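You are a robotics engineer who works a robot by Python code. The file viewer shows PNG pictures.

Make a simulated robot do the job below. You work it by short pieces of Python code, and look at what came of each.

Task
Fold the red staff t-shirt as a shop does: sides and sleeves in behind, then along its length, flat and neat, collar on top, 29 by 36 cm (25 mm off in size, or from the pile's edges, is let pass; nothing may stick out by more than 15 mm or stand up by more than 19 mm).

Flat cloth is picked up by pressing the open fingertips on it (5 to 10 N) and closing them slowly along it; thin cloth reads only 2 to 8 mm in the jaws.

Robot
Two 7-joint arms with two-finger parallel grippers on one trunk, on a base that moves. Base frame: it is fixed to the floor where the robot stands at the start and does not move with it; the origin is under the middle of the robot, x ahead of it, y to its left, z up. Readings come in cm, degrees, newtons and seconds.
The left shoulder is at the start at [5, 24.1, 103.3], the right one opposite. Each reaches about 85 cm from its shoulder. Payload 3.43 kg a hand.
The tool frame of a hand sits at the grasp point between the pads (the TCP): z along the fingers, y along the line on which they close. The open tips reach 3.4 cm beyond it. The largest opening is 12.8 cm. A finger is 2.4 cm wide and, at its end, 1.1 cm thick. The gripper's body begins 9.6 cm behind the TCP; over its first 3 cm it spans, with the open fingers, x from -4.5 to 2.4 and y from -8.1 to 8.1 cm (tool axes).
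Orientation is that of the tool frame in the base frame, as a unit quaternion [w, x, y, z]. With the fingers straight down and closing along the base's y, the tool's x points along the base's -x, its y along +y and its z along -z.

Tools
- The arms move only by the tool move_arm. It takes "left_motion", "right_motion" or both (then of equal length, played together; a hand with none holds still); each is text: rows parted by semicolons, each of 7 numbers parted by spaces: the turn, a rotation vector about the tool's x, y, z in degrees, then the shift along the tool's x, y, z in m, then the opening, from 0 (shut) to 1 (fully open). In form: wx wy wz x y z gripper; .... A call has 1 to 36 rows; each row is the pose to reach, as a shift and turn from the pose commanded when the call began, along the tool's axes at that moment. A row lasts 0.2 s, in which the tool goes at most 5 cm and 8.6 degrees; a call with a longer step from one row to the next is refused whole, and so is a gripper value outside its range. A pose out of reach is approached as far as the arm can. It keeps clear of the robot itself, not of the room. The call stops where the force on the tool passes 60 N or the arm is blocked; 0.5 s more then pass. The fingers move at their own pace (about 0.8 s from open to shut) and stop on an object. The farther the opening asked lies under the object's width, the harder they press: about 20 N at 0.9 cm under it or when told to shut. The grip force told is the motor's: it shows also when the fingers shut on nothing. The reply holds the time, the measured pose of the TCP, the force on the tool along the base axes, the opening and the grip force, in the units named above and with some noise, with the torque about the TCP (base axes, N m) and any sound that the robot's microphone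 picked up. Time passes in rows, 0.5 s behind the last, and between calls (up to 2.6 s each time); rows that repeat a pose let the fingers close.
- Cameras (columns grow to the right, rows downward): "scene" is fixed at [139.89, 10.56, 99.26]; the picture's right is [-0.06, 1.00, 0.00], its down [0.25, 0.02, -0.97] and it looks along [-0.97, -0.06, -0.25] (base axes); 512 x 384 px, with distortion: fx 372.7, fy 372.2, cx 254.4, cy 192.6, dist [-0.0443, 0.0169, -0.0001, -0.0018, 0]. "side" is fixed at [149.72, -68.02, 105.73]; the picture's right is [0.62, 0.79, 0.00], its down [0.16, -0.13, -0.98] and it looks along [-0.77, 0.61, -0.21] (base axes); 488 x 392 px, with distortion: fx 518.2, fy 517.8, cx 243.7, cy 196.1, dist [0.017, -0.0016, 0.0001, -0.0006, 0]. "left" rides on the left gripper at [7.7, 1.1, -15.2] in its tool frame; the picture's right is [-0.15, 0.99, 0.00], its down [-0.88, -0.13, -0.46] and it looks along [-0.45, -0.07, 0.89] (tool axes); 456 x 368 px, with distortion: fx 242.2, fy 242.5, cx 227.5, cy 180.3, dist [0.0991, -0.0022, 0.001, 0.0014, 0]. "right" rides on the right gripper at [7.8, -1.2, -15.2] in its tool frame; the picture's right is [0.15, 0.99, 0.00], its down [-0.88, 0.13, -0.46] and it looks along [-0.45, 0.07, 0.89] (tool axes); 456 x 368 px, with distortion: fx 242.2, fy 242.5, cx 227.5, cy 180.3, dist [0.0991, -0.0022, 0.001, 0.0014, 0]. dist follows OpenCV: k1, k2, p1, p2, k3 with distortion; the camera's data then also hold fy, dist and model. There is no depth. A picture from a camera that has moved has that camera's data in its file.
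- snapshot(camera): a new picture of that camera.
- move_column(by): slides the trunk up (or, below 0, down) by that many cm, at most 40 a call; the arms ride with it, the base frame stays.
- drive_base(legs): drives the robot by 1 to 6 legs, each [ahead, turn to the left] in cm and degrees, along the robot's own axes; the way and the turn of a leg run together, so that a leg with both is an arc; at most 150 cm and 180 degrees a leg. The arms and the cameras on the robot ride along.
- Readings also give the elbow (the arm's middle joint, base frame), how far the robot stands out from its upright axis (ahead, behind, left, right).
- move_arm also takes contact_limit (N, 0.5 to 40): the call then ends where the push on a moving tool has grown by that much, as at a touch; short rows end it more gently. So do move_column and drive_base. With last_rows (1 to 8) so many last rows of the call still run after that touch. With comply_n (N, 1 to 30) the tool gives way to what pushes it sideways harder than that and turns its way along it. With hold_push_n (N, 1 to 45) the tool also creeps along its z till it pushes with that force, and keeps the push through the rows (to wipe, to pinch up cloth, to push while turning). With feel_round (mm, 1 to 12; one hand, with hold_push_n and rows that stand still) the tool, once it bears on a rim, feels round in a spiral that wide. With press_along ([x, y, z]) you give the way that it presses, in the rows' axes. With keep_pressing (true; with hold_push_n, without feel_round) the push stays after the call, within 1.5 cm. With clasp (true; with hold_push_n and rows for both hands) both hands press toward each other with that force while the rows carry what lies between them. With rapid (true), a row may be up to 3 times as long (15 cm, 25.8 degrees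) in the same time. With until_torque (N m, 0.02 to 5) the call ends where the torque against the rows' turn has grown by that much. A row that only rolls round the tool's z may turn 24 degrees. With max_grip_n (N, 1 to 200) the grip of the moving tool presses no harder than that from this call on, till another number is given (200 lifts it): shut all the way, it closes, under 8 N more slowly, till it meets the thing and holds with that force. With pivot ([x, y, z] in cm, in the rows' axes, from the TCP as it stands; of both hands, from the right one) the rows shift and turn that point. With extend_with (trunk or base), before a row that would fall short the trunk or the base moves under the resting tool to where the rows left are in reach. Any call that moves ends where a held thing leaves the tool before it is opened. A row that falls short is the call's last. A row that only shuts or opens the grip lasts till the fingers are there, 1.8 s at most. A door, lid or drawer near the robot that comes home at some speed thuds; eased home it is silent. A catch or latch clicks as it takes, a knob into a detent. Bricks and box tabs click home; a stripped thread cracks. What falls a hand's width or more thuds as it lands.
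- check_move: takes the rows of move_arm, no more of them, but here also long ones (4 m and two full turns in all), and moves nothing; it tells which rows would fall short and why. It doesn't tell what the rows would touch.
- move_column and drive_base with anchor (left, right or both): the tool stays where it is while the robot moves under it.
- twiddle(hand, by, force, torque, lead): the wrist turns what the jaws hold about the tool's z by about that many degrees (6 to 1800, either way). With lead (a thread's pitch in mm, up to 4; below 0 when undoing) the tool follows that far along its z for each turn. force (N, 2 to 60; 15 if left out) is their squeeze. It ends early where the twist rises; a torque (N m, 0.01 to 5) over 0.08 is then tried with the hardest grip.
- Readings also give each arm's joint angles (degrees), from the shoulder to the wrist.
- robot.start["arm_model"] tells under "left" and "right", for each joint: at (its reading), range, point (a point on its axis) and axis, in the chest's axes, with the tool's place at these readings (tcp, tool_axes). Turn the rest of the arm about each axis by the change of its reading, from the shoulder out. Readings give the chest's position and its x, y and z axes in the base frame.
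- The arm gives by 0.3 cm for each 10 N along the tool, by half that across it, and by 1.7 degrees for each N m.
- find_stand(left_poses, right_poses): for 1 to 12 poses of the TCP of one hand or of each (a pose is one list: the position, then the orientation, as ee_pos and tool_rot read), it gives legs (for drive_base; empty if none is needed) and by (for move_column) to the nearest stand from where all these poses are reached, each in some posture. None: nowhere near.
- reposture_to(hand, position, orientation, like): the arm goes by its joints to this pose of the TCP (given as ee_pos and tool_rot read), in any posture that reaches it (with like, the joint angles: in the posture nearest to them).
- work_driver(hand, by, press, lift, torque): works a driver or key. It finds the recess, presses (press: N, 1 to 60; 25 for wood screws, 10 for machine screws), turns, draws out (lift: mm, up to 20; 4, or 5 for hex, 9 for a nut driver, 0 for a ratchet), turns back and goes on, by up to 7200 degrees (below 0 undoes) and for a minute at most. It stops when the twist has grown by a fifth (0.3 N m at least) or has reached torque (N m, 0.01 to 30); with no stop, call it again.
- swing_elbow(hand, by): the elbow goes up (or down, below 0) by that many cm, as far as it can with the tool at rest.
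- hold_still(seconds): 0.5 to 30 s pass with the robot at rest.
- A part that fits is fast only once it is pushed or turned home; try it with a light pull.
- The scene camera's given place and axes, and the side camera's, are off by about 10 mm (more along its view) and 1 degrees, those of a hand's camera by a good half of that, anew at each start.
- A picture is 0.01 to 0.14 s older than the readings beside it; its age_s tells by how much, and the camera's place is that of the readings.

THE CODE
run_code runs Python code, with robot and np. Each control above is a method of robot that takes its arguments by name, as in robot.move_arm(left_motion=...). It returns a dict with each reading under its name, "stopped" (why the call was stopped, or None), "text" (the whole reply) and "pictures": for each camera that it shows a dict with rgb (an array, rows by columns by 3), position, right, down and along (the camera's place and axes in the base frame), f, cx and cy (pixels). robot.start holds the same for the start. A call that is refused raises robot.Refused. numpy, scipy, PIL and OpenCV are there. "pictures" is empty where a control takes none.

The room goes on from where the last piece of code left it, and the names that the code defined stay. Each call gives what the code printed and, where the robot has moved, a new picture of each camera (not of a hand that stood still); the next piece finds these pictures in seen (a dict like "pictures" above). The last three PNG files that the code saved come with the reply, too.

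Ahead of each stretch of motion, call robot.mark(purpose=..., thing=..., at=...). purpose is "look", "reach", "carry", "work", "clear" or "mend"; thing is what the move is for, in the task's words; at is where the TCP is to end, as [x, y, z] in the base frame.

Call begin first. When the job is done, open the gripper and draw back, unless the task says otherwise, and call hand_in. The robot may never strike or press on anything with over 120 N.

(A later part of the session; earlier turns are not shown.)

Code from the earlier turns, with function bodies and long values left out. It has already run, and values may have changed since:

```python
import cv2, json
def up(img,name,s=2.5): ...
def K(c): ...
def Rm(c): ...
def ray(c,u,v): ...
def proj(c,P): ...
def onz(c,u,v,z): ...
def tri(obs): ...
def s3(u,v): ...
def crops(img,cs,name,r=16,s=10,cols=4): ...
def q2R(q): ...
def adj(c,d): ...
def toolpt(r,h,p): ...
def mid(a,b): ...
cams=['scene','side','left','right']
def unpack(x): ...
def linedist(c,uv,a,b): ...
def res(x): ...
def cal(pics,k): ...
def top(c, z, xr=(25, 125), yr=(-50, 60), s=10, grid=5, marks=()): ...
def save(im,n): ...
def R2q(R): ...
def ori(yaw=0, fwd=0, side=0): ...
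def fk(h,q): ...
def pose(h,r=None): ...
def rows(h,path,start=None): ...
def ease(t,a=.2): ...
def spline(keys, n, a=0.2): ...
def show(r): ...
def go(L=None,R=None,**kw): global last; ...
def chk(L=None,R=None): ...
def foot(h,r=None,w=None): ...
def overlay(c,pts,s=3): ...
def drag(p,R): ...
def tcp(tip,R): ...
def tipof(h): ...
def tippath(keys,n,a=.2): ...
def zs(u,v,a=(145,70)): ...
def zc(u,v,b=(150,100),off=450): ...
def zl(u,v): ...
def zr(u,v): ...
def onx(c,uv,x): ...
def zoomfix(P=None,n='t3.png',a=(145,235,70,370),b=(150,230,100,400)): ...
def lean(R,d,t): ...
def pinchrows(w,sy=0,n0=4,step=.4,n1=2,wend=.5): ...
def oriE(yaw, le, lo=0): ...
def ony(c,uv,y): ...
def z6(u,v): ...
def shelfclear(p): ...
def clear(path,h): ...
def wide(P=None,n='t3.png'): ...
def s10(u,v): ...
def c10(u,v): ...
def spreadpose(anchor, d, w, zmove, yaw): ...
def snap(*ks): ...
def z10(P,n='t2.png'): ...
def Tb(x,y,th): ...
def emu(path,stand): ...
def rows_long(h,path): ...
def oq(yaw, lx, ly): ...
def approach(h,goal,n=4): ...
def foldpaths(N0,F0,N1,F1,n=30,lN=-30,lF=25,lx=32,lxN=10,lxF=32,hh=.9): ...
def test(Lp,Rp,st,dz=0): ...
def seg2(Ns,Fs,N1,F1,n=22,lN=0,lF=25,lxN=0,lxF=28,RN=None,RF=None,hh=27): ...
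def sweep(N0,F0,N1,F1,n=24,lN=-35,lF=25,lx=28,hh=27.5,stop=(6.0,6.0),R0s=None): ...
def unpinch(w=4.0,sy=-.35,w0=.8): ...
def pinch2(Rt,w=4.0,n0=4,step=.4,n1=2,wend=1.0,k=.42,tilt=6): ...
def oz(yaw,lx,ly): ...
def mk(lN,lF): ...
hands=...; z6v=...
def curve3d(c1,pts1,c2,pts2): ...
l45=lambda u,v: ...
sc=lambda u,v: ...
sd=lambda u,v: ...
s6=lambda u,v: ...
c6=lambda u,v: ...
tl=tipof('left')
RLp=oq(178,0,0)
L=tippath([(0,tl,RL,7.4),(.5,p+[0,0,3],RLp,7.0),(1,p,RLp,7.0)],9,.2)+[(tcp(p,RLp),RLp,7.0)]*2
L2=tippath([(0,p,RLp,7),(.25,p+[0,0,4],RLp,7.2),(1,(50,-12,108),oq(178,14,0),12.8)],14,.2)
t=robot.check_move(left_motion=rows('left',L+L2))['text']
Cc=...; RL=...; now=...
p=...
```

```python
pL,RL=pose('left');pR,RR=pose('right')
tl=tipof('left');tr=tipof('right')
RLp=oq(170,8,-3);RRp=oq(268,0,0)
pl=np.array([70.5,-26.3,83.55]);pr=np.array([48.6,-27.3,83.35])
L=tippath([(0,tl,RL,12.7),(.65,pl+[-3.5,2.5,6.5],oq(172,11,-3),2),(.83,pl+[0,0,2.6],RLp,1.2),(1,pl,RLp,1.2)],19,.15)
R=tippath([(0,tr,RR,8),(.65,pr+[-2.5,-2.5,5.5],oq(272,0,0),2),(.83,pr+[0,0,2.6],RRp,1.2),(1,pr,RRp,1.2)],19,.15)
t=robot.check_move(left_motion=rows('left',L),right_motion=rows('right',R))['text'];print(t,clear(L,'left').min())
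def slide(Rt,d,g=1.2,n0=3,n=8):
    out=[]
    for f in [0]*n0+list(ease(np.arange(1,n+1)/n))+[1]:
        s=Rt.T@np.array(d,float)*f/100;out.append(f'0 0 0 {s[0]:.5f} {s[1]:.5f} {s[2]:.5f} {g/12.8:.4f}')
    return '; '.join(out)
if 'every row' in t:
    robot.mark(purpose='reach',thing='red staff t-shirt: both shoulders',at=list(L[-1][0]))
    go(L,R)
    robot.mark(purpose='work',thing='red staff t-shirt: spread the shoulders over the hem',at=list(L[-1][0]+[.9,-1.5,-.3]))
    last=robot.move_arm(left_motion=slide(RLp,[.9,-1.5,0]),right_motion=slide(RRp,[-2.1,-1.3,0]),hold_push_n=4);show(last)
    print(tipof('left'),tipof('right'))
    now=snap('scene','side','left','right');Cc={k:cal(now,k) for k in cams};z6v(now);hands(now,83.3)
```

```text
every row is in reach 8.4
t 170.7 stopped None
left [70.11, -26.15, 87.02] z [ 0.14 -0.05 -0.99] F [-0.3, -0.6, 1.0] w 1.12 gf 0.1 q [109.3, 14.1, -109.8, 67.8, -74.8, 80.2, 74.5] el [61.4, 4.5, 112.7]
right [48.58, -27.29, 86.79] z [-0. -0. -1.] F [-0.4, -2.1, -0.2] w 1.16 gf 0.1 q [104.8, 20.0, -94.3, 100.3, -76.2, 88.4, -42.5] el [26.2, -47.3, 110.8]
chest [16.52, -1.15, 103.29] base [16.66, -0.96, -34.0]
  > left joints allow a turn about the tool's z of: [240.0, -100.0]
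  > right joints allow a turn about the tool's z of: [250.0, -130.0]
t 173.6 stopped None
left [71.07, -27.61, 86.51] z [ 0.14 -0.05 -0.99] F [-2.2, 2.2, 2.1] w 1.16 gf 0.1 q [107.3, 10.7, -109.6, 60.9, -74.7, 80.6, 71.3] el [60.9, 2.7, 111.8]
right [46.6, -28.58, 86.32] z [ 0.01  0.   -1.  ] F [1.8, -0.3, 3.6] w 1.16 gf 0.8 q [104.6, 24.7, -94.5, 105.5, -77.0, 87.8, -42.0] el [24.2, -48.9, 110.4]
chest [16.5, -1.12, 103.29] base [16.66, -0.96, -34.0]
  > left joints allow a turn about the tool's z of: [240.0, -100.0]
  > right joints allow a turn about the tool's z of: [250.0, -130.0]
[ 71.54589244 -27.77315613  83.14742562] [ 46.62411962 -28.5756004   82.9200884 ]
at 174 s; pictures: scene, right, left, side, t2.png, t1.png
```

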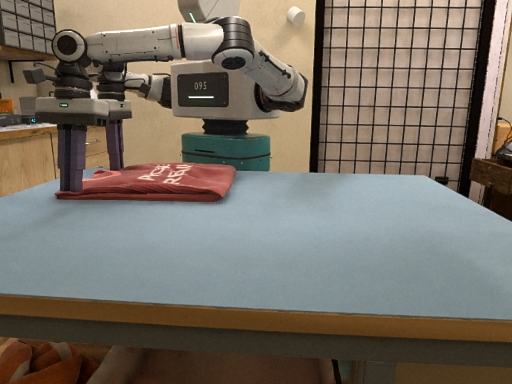

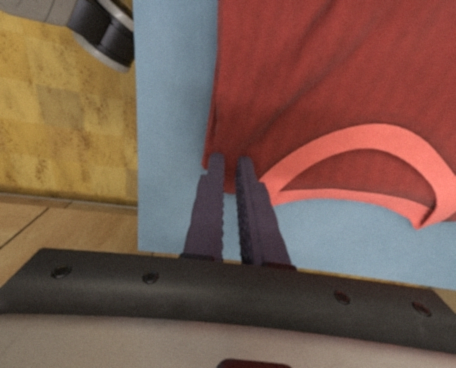

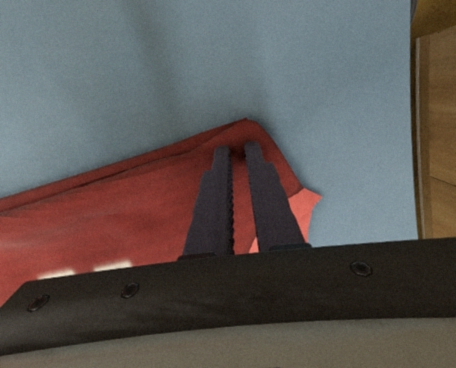

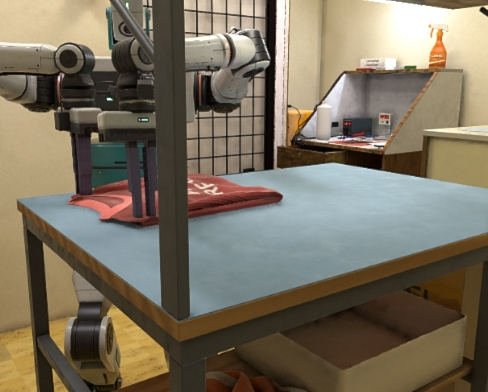

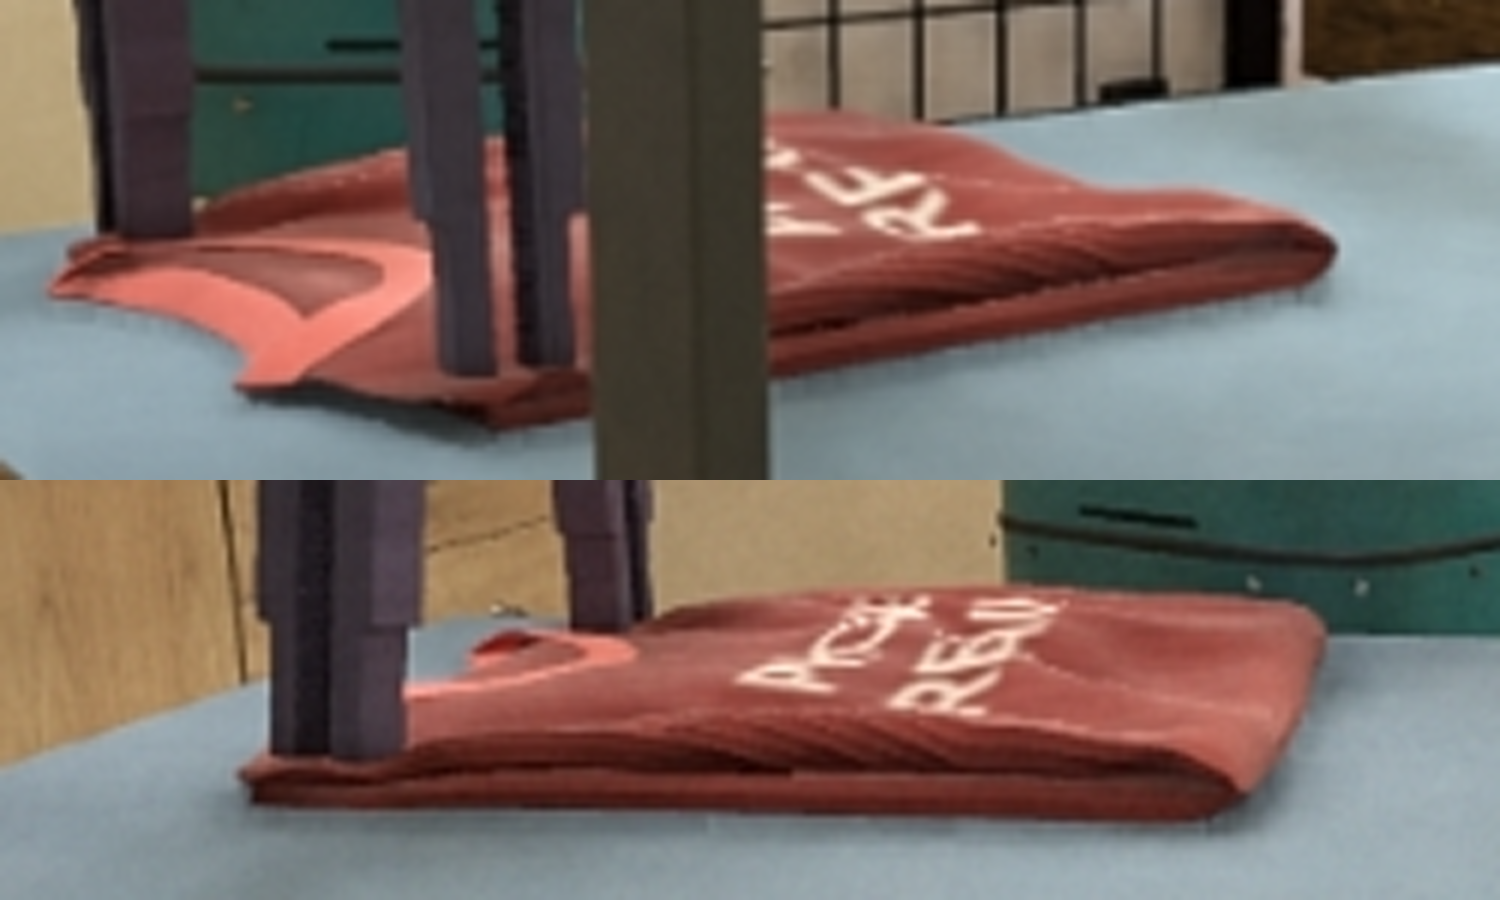

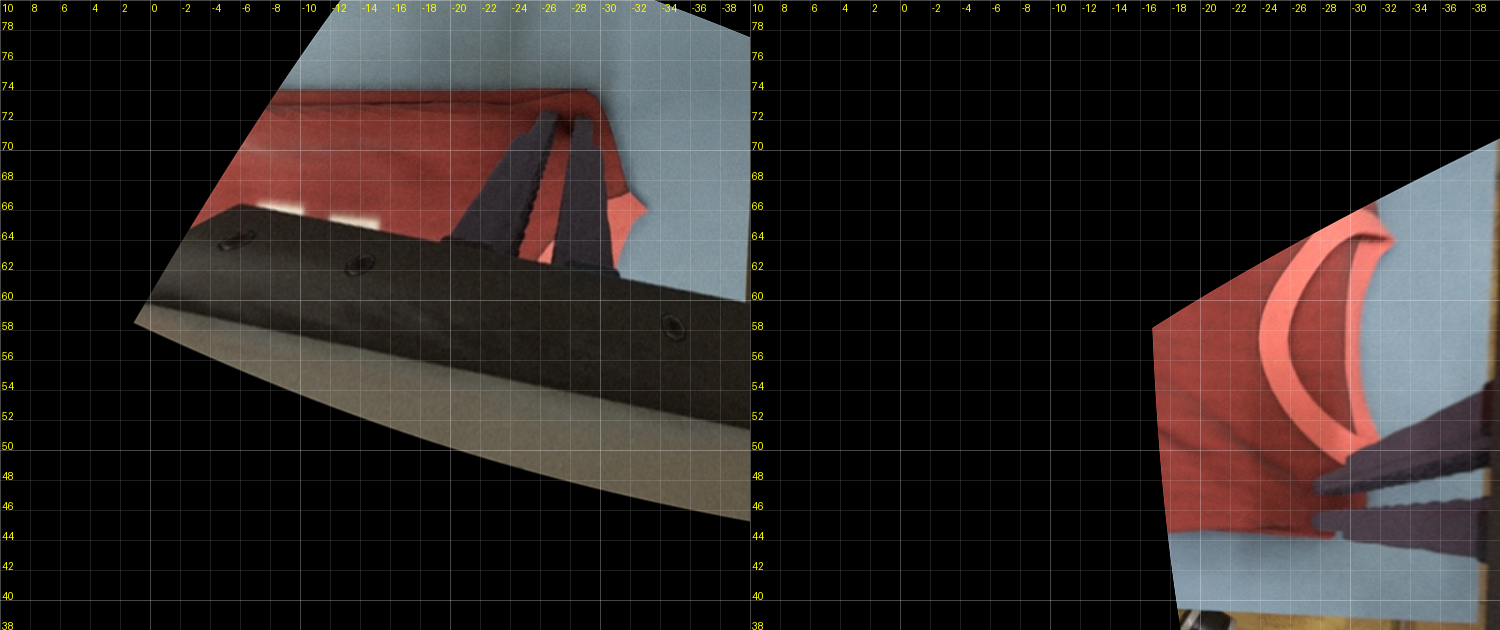

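```python
pL,RL=pose('left');pR,RR=pose('right')
tl=tipof('left');tr=tipof('right')
L=tippath([(0,tl,RL,1.2),(.2,tl+[-.2,0,3.6],RL,1.4),(.5,(63,-23,95),oq(174,16,-2),7),(1,(54,-15,109),oq(178,22,0),12.8)],18,.18)
R=tippath([(0,tr,RR,1.2),(.2,tr+[0,0,3.6],RR,1.4),(1,(36,-39,97),oq(285,0,0),12.8)],18,.18)
t=robot.check_move(left_motion=rows('left',L),right_motion=rows('right',R))['text'];print(t,clear(L,'left').min())
if 'every row' in t:
    robot.mark(purpose='clear',thing='red staff t-shirt',at=list(L[-1][0]))
    go(L,R)
    now=snap('scene','side','left','right');Cc={k:cal(now,k) for k in cams};z6v(now)
    save(top(Cc['left'],83.6,xr=(38,80),yr=(-38,10),s=22,grid=2),'t1.png')
```

```text
every row is in reach 7.3
t 177.8 stopped None
left [52.72, -14.92, 111.92] z [ 0.38 -0.   -0.93] F [-0.2, -1.5, -0.3] w 12.74 gf 0.1 q [145.3, 18.8, -96.2, 94.1, -58.3, 105.3, 104.0] el [53.0, 13.1, 127.8]
right [35.95, -39.0, 100.29] z [-0.01 -0.   -1.  ] F [0.0, -1.1, -0.1] w 12.64 gf 0.2 q [121.2, 48.0, -88.5, 109.4, -61.2, 105.9, -73.2] el [10.8, -52.5, 114.9]
chest [16.52, -1.15, 103.32] base [16.66, -0.96, -34.0]
  > left joints allow a turn about the tool's z of: [280.0, -80.0]
  > right joints allow a turn about the tool's z of: [270.0, -100.0]
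at 178 s; pictures: scene, right, left, side, t2.png, t1.png
```

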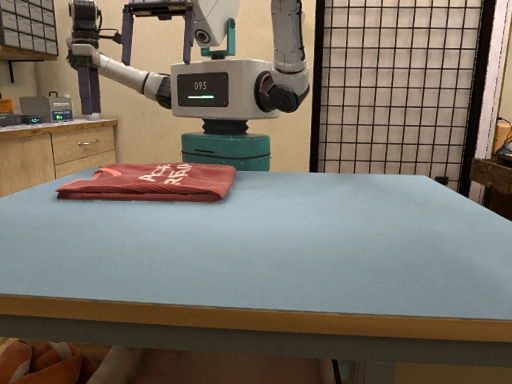

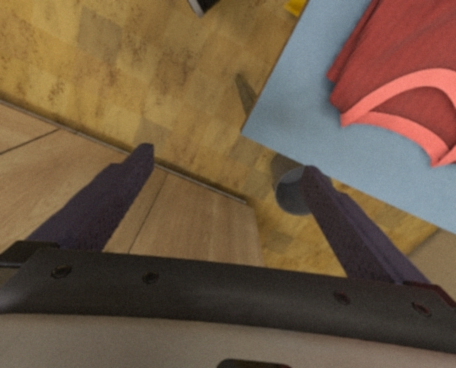

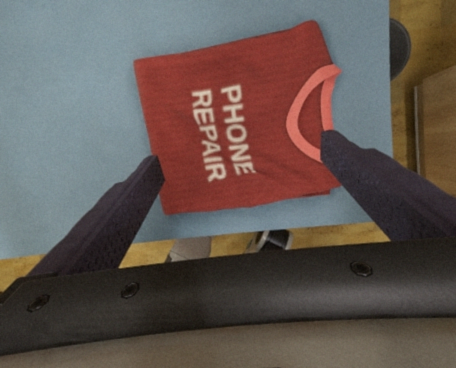

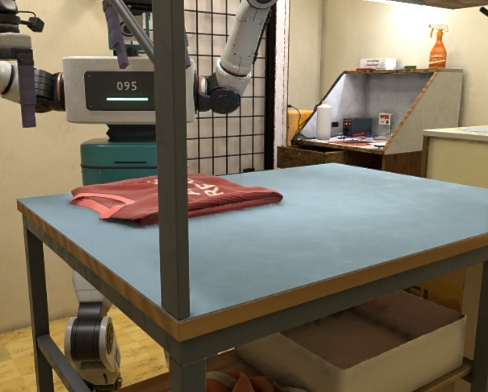

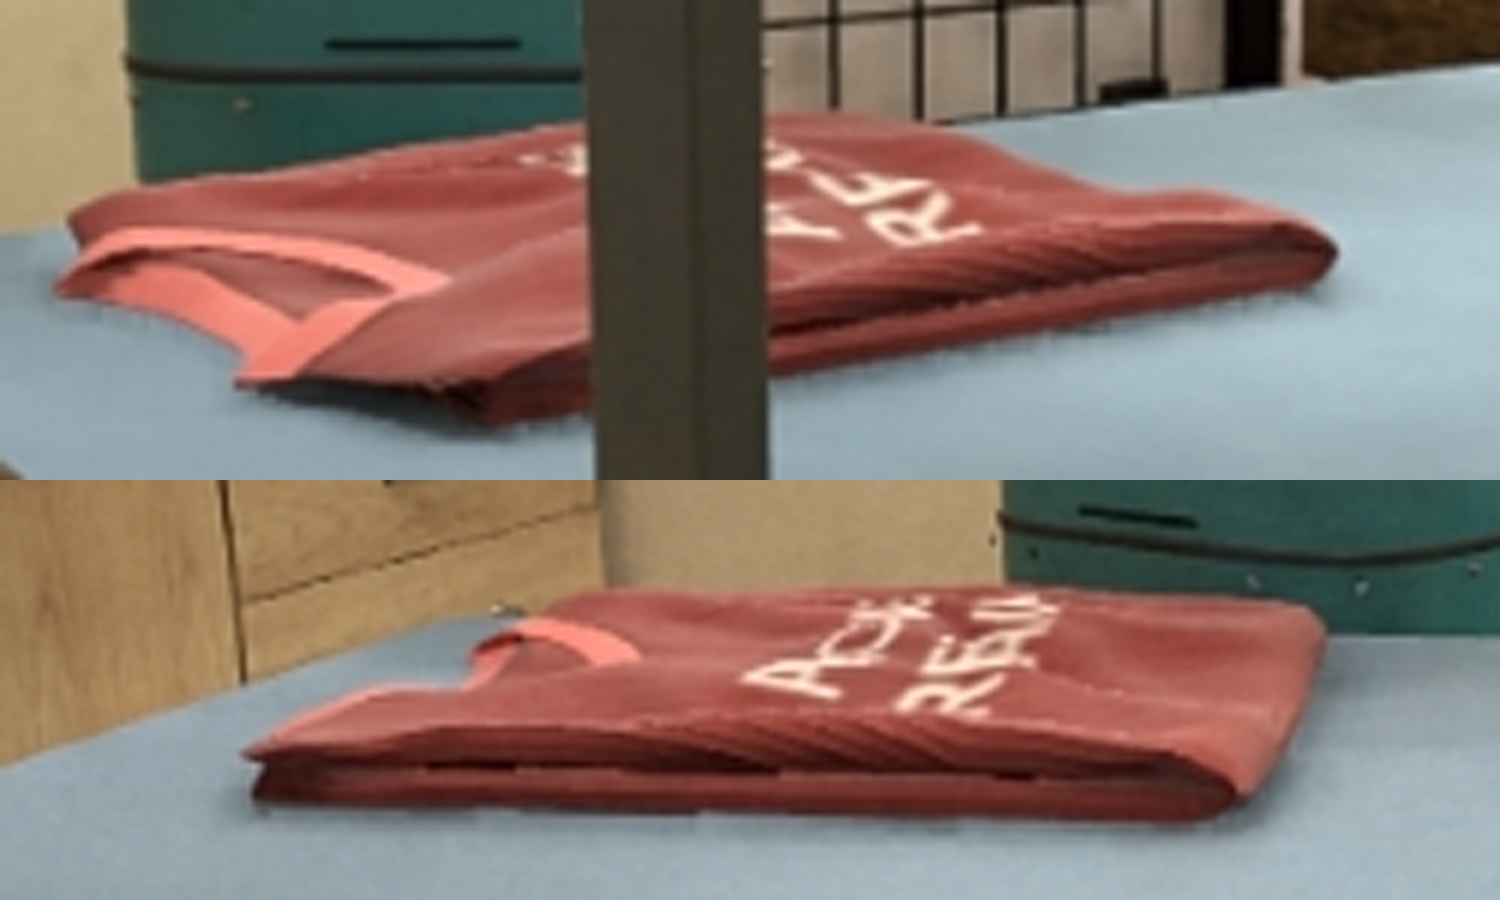

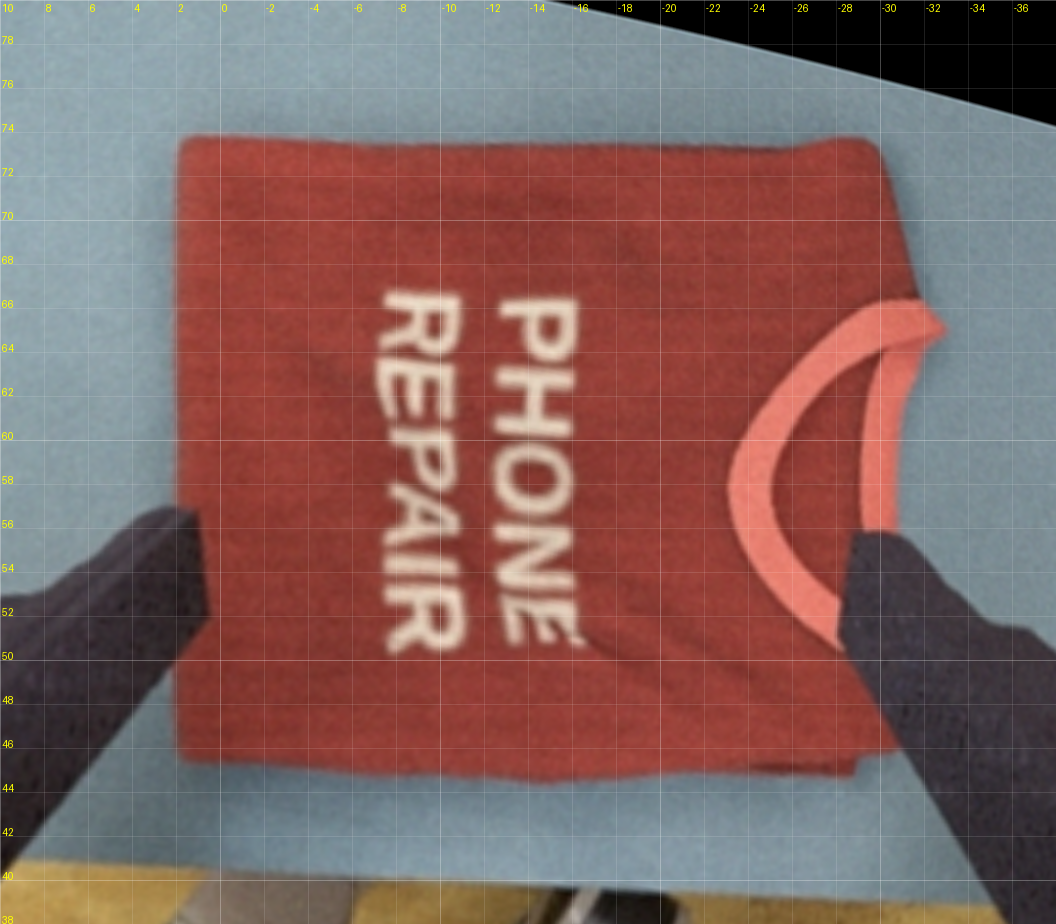

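```python
for n,o in {'Ftip':[('side',s6(235,384)),('left',(341,69))],'Ntip':[('side',s6(55,291)),('right',(341,127))],'foldF':[('side',s6(1337,254)),('scene',c6(1245,793))],'foldN':[('scene',c6(1326,625)),('left',(164,213))],'Fcorner':[('scene',c6(243,755)),('left',(315,20))]}.items():
    p,e=tri([(Cc[k],*uv) for k,uv in o]);print(n,p.round(1),e)
im=top(Cc['left'],83.4,xr=(38,80),yr=(-38,10),s=10,grid=0).astype(int)
m=((im[...,0]-im[...,2])>40)&((im[...,0]-im[...,1])>45)
m[380:]=0
m=cv2.morphologyEx(m.astype('u1'),cv2.MORPH_OPEN,np.ones((3,3)))
n_,lab,st,_=cv2.connectedComponentsWithStats(m);k=1+st[1:,4].argmax()
print('rect cm',np.round(np.array(cv2.minAreaRect(np.argwhere(lab==k).astype('f4'))[1])/10,1))
print('near top',[onx(Cc['scene'],c6(u,v),47.5)[2].round(1) for u,v in[(620,590),(800,592),(900,588),(1020,585),(1150,596),(1280,602)]])
print('far top',[onx(Cc['scene'],c6(u,v),71)[2].round(1) for u,v in[(450,728),(700,712),(900,712),(1100,742),(1180,750)]])
```

```text
Ftip [ 65.5 -33.5  82.4] [array([0., 0.]), array([0.1, 0. ])]
Ntip [ 50.2 -33.4  82.3] [array([-1.6,  0.3]), array([ 2. , -1.6])]
foldF [73.6  2.4 83.1] [array([-0. , -0.1]), array([-0. ,  0.1])]
foldN [45.7  2.2 83.3] [array([-0.8,  0.3]), array([-1.1,  0.4])]
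Fcorner [ 73.4 -29.6  83.7] [array([-0.8, -0.3]), array([-0.9,  0.8])]
rect cm [34.9 29.3]
near top [np.float64(84.8), np.float64(84.8), np.float64(85.1), np.float64(85.3), np.float64(84.9), np.float64(84.7)]
far top [np.float64(84.1), np.float64(84.8), np.float64(84.9), np.float64(84.0), np.float64(83.8)]
at 178 s; pictures: none, as the robot has not moved
```

Request:
hand_in()

```text
Handed in.
```

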